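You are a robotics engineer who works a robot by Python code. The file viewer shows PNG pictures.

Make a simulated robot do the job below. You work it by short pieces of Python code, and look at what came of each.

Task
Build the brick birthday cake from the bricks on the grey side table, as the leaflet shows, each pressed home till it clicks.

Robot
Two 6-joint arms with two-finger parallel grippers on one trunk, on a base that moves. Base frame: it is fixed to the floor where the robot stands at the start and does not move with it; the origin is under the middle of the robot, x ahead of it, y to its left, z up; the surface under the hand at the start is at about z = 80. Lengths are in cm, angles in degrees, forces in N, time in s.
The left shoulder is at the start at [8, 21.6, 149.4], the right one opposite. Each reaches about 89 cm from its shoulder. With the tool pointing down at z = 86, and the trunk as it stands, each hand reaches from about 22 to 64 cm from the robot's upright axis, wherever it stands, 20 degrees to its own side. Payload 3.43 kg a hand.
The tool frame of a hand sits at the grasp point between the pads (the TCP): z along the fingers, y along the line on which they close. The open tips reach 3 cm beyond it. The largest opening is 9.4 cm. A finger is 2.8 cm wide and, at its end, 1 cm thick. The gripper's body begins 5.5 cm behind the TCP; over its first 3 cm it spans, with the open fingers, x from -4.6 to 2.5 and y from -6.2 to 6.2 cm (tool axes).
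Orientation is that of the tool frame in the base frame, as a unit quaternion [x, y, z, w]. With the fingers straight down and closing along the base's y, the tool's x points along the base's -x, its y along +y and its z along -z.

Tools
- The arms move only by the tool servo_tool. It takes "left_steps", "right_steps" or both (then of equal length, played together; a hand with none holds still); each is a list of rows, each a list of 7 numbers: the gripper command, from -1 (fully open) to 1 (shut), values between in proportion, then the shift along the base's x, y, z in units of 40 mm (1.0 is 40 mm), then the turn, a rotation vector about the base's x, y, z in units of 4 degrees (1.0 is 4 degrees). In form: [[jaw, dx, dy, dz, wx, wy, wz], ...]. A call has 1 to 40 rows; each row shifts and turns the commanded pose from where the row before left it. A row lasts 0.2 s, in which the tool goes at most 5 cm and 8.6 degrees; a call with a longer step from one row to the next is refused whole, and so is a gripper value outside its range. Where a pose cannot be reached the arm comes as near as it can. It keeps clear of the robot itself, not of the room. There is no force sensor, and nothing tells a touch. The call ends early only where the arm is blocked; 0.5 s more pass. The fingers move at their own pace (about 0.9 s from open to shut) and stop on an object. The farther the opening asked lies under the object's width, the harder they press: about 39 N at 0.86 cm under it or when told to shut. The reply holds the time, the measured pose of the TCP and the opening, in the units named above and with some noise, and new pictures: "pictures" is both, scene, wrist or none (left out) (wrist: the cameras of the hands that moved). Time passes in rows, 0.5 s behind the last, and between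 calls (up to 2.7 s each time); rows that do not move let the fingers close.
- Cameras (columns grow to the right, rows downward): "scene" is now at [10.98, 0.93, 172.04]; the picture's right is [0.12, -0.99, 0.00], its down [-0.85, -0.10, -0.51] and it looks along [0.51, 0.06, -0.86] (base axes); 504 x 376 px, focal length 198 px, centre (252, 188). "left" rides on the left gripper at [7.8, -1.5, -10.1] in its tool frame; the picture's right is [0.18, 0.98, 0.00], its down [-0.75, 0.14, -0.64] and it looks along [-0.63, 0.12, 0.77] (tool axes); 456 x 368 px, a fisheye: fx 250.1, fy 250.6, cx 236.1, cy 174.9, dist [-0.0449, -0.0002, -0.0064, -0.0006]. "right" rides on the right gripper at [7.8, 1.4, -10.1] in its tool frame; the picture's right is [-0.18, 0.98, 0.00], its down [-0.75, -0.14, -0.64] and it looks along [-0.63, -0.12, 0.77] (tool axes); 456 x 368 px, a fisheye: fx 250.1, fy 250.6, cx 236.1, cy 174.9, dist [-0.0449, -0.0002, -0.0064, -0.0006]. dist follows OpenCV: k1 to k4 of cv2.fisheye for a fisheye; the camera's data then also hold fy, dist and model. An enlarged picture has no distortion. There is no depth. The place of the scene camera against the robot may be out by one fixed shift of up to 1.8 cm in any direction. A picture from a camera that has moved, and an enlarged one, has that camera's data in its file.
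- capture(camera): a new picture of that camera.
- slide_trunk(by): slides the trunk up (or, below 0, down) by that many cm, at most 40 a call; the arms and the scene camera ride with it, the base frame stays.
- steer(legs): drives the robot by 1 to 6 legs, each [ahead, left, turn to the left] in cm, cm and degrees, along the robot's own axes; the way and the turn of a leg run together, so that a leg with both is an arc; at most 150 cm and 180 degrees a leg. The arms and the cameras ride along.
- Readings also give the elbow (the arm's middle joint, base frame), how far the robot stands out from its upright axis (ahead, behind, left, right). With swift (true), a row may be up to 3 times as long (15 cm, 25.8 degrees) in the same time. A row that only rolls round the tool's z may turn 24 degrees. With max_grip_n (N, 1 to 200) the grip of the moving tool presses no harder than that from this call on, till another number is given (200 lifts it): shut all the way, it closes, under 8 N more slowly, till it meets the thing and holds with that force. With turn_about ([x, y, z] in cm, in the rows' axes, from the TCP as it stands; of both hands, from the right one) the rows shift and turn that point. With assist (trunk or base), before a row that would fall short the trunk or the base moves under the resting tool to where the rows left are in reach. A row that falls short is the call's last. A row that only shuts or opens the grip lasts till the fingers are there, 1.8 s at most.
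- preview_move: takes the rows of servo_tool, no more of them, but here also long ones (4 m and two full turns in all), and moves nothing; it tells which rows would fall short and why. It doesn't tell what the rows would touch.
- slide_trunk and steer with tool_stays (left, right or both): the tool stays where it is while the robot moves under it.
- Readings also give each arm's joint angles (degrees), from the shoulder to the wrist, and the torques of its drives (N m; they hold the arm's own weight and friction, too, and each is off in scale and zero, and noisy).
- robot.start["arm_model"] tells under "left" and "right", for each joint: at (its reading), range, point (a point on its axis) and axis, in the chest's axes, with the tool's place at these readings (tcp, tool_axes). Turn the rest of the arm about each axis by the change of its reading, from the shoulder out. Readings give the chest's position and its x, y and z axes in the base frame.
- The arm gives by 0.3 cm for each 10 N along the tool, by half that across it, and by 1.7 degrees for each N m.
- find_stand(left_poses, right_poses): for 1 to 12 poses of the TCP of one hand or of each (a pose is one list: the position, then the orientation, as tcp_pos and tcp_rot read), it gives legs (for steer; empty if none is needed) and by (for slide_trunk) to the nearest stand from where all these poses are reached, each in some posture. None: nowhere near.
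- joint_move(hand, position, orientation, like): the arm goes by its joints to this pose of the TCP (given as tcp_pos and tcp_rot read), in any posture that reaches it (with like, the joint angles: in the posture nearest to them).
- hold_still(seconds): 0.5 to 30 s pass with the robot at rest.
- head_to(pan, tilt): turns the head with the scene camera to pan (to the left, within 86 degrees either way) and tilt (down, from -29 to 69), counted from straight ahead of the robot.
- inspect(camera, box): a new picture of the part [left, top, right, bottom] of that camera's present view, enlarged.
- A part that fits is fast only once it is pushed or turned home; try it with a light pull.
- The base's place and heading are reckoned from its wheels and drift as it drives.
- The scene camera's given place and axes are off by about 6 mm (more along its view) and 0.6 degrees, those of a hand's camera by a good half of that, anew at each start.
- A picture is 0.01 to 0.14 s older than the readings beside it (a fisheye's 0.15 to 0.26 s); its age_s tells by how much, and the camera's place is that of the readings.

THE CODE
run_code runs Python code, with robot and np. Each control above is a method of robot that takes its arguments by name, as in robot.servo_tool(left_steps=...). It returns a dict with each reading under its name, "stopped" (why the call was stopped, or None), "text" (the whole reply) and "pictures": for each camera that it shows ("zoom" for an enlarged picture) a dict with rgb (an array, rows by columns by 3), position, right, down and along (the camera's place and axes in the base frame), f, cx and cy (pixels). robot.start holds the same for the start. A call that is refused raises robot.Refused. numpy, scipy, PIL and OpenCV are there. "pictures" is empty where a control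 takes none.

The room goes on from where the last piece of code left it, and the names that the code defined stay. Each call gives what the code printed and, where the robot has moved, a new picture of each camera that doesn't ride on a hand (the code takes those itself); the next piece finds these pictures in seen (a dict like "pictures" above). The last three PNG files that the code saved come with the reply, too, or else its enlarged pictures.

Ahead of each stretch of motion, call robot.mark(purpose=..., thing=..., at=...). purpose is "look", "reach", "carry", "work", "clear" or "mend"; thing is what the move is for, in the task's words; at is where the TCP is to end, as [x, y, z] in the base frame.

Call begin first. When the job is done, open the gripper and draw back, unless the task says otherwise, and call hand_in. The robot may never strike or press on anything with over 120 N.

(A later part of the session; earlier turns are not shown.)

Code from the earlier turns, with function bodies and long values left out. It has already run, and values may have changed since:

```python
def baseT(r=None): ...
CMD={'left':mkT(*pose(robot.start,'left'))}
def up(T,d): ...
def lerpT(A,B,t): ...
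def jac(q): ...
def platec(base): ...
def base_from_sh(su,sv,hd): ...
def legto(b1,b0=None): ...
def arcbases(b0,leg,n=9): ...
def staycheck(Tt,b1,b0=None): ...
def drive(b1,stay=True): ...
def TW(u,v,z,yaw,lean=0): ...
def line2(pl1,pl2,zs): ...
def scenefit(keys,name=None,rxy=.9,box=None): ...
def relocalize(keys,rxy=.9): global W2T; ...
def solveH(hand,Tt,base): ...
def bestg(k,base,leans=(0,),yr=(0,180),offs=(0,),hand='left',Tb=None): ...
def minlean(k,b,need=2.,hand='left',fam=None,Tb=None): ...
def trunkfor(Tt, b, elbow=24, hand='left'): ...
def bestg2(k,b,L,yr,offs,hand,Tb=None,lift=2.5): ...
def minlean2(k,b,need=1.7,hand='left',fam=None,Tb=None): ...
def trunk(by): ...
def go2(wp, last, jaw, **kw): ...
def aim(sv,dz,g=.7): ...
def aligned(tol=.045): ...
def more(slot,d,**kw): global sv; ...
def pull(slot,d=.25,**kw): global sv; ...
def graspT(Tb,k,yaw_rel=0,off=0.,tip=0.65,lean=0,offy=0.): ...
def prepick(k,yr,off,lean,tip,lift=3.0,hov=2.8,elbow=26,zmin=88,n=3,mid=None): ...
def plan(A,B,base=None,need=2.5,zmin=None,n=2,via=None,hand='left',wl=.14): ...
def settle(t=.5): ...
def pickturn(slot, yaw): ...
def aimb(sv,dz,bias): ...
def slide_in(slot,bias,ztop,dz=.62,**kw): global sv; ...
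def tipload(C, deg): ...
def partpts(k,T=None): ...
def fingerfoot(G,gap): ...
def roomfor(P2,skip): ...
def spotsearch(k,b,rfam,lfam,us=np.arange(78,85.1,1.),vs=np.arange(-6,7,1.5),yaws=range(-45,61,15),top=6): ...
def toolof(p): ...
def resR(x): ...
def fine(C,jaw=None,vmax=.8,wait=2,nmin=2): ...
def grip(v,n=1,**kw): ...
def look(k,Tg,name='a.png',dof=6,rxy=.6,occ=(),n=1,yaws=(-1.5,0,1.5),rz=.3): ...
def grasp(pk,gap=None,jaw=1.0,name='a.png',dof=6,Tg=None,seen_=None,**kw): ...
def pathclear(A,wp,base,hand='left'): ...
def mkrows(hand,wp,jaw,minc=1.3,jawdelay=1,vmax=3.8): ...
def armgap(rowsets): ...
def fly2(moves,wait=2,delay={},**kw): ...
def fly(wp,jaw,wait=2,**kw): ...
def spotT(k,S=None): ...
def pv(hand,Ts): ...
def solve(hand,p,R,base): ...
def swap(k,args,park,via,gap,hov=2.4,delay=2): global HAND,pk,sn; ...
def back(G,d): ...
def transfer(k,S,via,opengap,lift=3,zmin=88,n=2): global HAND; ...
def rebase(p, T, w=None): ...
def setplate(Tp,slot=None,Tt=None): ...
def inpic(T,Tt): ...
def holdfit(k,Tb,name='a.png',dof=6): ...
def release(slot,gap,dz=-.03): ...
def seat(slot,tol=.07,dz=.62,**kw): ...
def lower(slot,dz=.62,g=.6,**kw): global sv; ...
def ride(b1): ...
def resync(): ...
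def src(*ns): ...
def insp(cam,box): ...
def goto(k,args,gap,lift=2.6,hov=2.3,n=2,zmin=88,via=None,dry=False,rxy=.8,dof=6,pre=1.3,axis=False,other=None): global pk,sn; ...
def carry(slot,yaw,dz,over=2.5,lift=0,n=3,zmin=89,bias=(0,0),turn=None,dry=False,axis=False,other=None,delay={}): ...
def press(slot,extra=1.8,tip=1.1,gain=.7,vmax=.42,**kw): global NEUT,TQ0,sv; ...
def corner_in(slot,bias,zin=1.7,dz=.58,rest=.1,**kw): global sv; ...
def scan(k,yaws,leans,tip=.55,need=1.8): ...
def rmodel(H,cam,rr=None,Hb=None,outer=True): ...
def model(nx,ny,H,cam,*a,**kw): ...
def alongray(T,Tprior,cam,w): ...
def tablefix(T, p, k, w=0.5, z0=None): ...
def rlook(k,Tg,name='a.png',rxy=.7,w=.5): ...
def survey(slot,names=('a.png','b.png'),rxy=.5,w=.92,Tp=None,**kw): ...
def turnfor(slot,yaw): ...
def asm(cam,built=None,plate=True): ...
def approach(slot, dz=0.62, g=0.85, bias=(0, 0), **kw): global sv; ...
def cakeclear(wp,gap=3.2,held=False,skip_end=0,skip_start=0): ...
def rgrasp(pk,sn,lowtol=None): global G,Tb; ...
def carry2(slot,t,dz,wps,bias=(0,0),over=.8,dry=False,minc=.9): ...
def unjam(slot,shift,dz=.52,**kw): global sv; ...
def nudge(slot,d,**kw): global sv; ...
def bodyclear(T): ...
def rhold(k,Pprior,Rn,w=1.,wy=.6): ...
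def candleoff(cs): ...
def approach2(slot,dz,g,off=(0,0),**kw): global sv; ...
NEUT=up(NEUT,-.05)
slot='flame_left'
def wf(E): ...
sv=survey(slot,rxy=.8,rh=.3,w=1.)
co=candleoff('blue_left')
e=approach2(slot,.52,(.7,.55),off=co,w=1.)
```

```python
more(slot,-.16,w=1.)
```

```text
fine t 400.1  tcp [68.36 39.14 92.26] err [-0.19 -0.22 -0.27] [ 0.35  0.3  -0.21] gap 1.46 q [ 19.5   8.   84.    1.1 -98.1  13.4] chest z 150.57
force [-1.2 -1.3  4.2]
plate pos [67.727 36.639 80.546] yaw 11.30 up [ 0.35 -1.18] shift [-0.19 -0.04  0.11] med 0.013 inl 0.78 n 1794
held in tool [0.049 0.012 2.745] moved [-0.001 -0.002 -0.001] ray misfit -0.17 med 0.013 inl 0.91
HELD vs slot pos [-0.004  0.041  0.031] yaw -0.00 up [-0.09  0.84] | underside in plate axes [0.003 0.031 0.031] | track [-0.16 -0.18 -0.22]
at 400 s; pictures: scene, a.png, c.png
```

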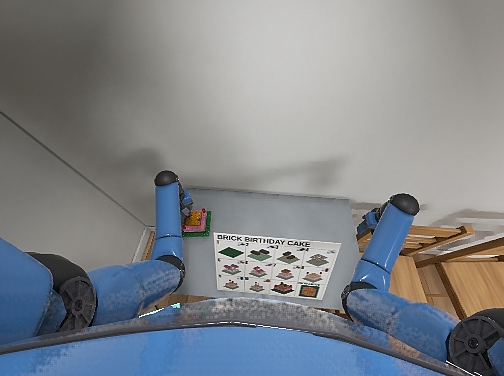

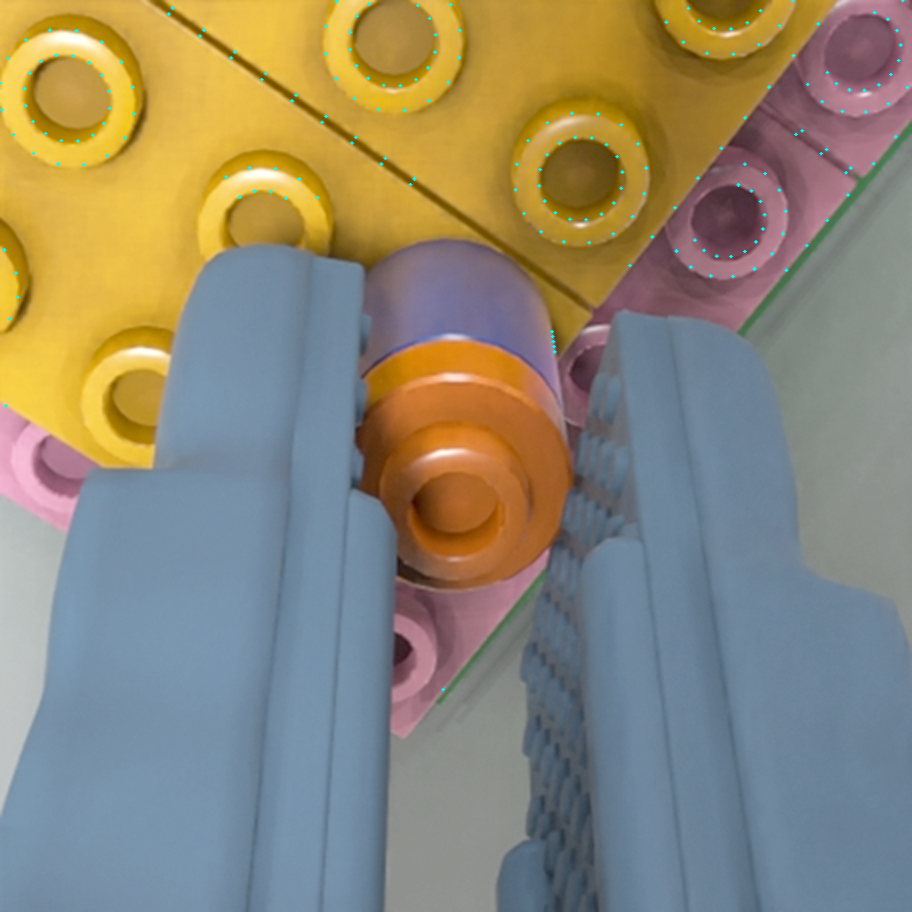

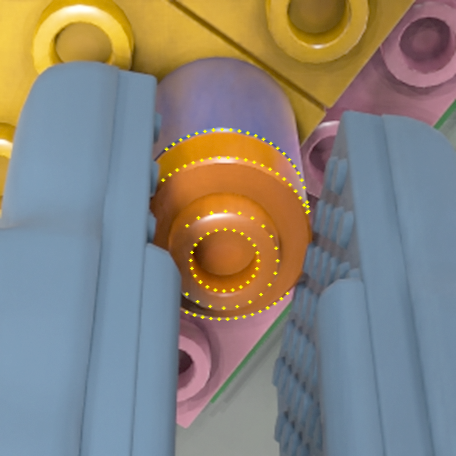

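```python
NEUT=up(NEUT,.06); release(slot,3.0,dz=-.08)
b=baseT(); L=up(CMD['left'],2.8); E=TW(62,38,99,20,8)
wp=[L,lerpT(up(L,2),E,.45),E]; print(pathclear(CMD['left'],wp,b),cakeclear(wp,3.0),cakeclear(wp,9.4)[6:],pv('left',wp)[:80])
robot.mark(purpose='clear',thing='brick birthday cake',at=list(E[:3,3]))
fly2({'left':(wp,-1.0),'right':([CMD['right'].copy()],-1.0)},wait=3)
```

```text
release t 401.5  tcp [68.47 39.25 92.01] err [-0.08 -0.11 -0.09] [ 0.35  0.31 -0.18] gap 2.97 q [ 19.4   8.2  83.    1.  -97.4  13.4] chest z 150.56
plate pos [67.743 36.61  80.513] yaw 11.02 up [ 0.06 -0.23] shift [-0.17 -0.07  0.07] med 0.015 inl 0.71 n 1718
(6, np.float64(9.2), np.float64(9.5)) [0.5, 0.5, 0.5, 0.5, 0.8, 1.2, 1.7, 1.9, 2.1, 2.3, 2.6, 2.8, 3.1, 3.4, 3.7, 3.9, 4.2, 4.5, 4.8, 5.0, 5.2, 5.5, 5.8, 6.1, 6.4, 6.8, 7.1, 7.5, 7.9, 8.3, 8.5] [2.4, 2.4, 2.5, 2.6, 2.8, 3.0, 3.3, 3.5, 3.8, 4.0, 4.3, 4.6, 4.7, 4.9, 5.0, 5.2, 5.4, 5.6, 5.8, 6.1, 6.4, 6.7, 7.0, 7.3, 7.5] every row is in reach
left 6 rows, minclear 9.6
right 3 rows, minclear 6.9
arm gap 31.1
left t 403.3  tcp [58.68 43.06 98.97] err [-0.15 -0.15 -0.07] [ 0.14 -0.07  0.03] gap 9.41 q [ 33.1 -10.1 115.5   1.5 -97.5 -11.3] chest z 150.57
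right t 403.3  tcp [ 71.27 -36.24  96.05] err [-0.18 -0.22  0.05] [ 0.12 -0.11 -0.17] gap 9.4 q [ 29.8   7.1  92.2   0.1 -99.2 -30.9] chest z 150.57
at 403 s; pictures: scene, a.png
```

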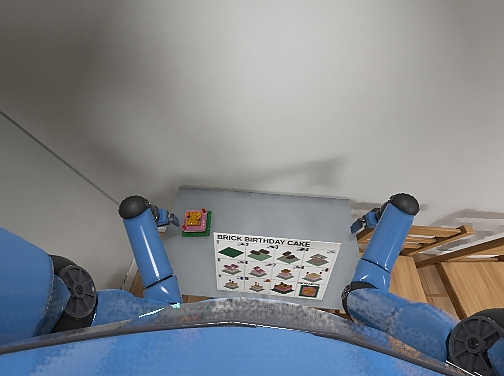

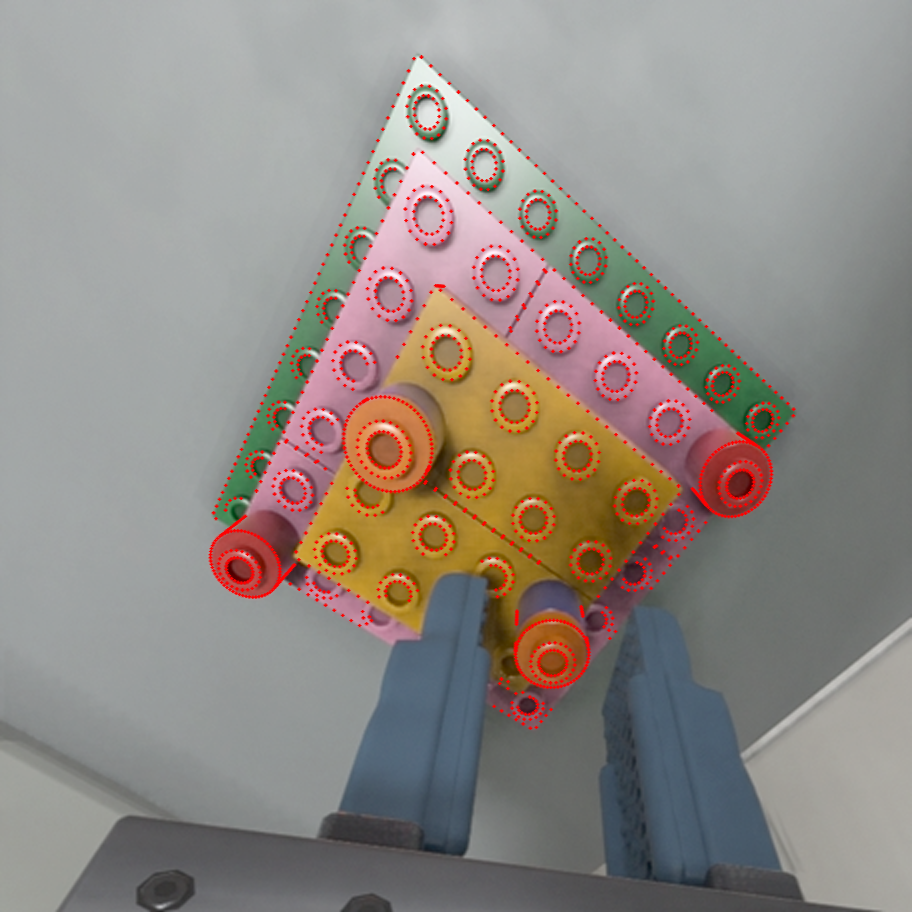

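```python
from PIL import Image
r=robot.inspect(camera='scene',box=[160,185,235,255])
Image.fromarray(r['pictures']['zoom']['rgb']).save('final_zoom.png')
r2=robot.capture(camera='left')
Image.fromarray(r2['pictures']['left']['rgb']).resize((912,736),Image.LANCZOS).save('final_left.png')
r3=robot.capture(camera='scene')
Image.fromarray(r3['pictures']['scene']['rgb']).resize((1008,752),Image.LANCZOS).save('final_scene.png')
print(r3['text'][:1500])
```

```text
taken
at 403 s; pictures: final_zoom.png, final_left.png, final_scene.png
```

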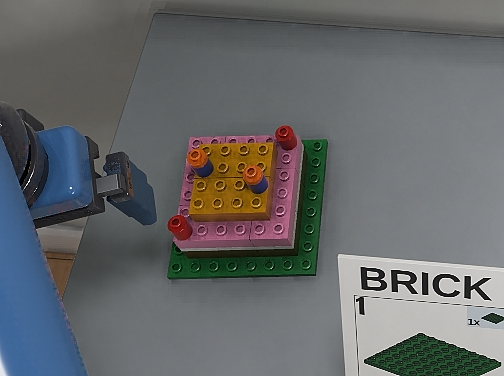

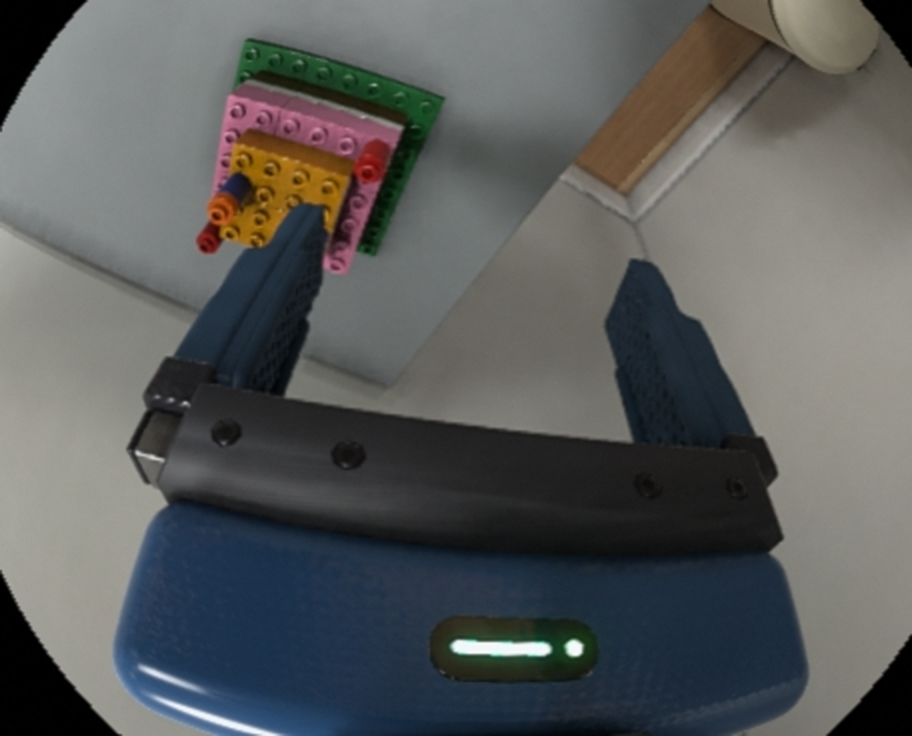

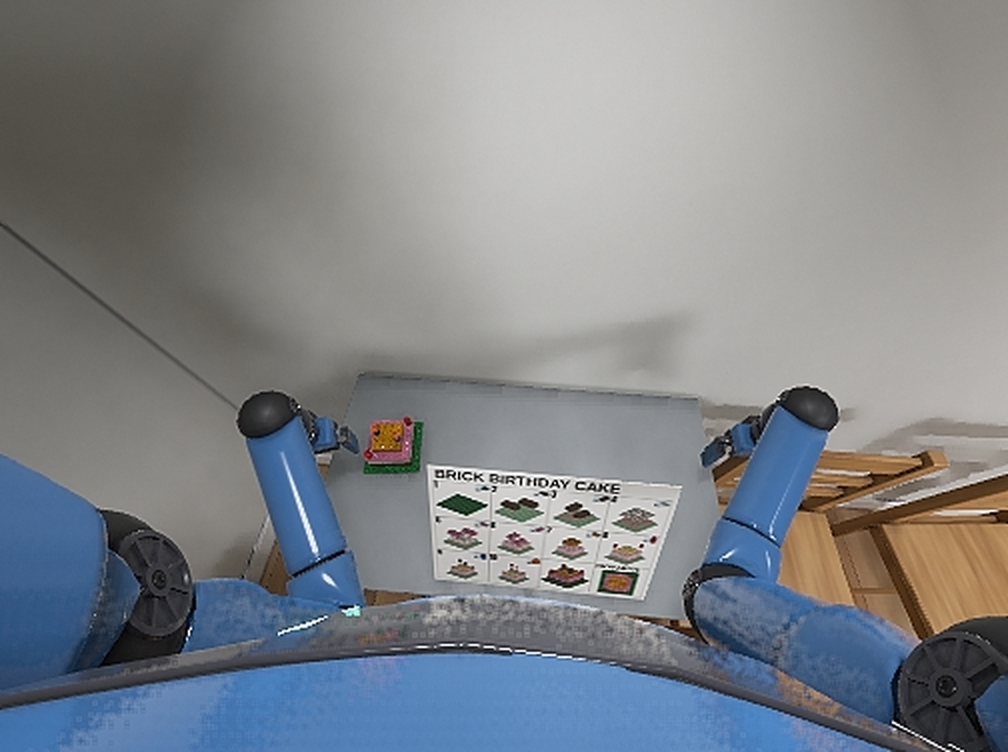

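```python
r=robot.inspect(camera='scene',box=[266,270,330,305])
Image.fromarray(r['pictures']['zoom']['rgb']).resize((r['pictures']['zoom']['rgb'].shape[1]*2,r['pictures']['zoom']['rgb'].shape[0]*2),Image.LANCZOS).save('leaf_last.png')
r=robot.inspect(camera='scene',box=[176,202,218,242])
Image.fromarray(r['pictures']['zoom']['rgb']).resize((r['pictures']['zoom']['rgb'].shape[1]*2,r['pictures']['zoom']['rgb'].shape[0]*2),Image.LANCZOS).save('cake_last.png')
```

```text
at 403 s; pictures: leaf_last.png, cake_last.png
```

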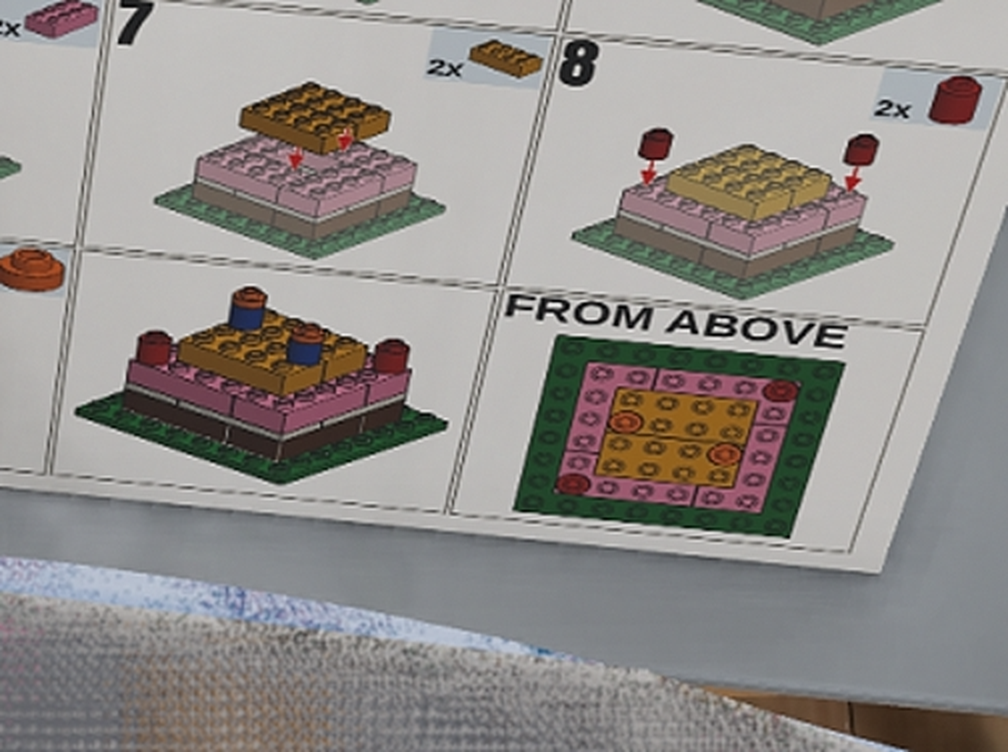

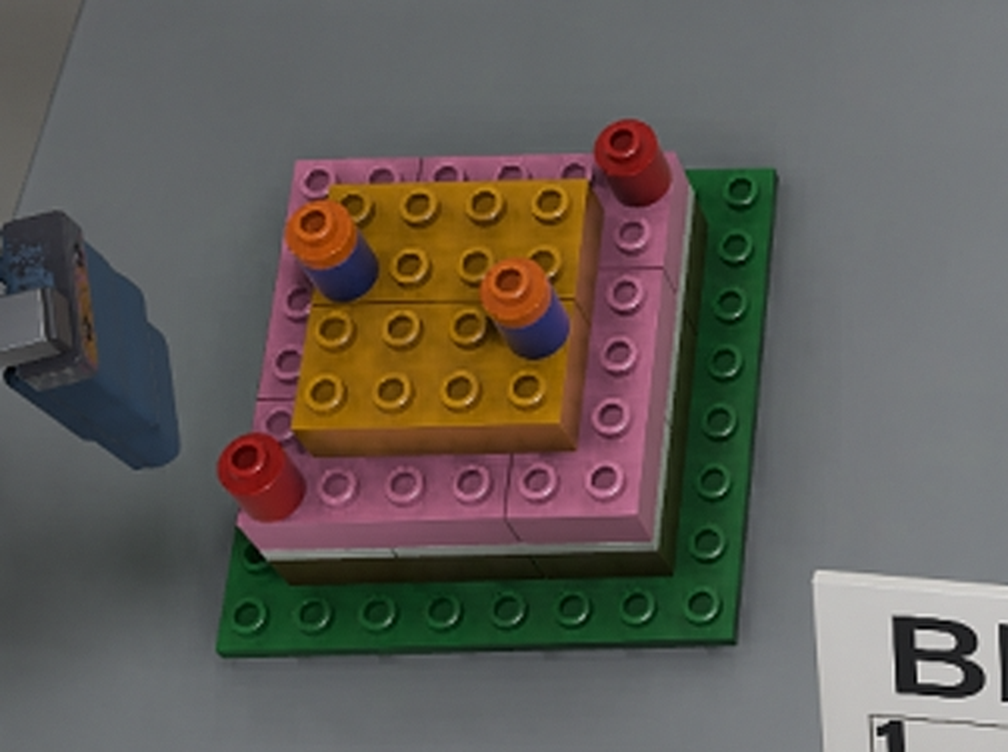

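Request:
hand_in()

```text
Handed in.
```

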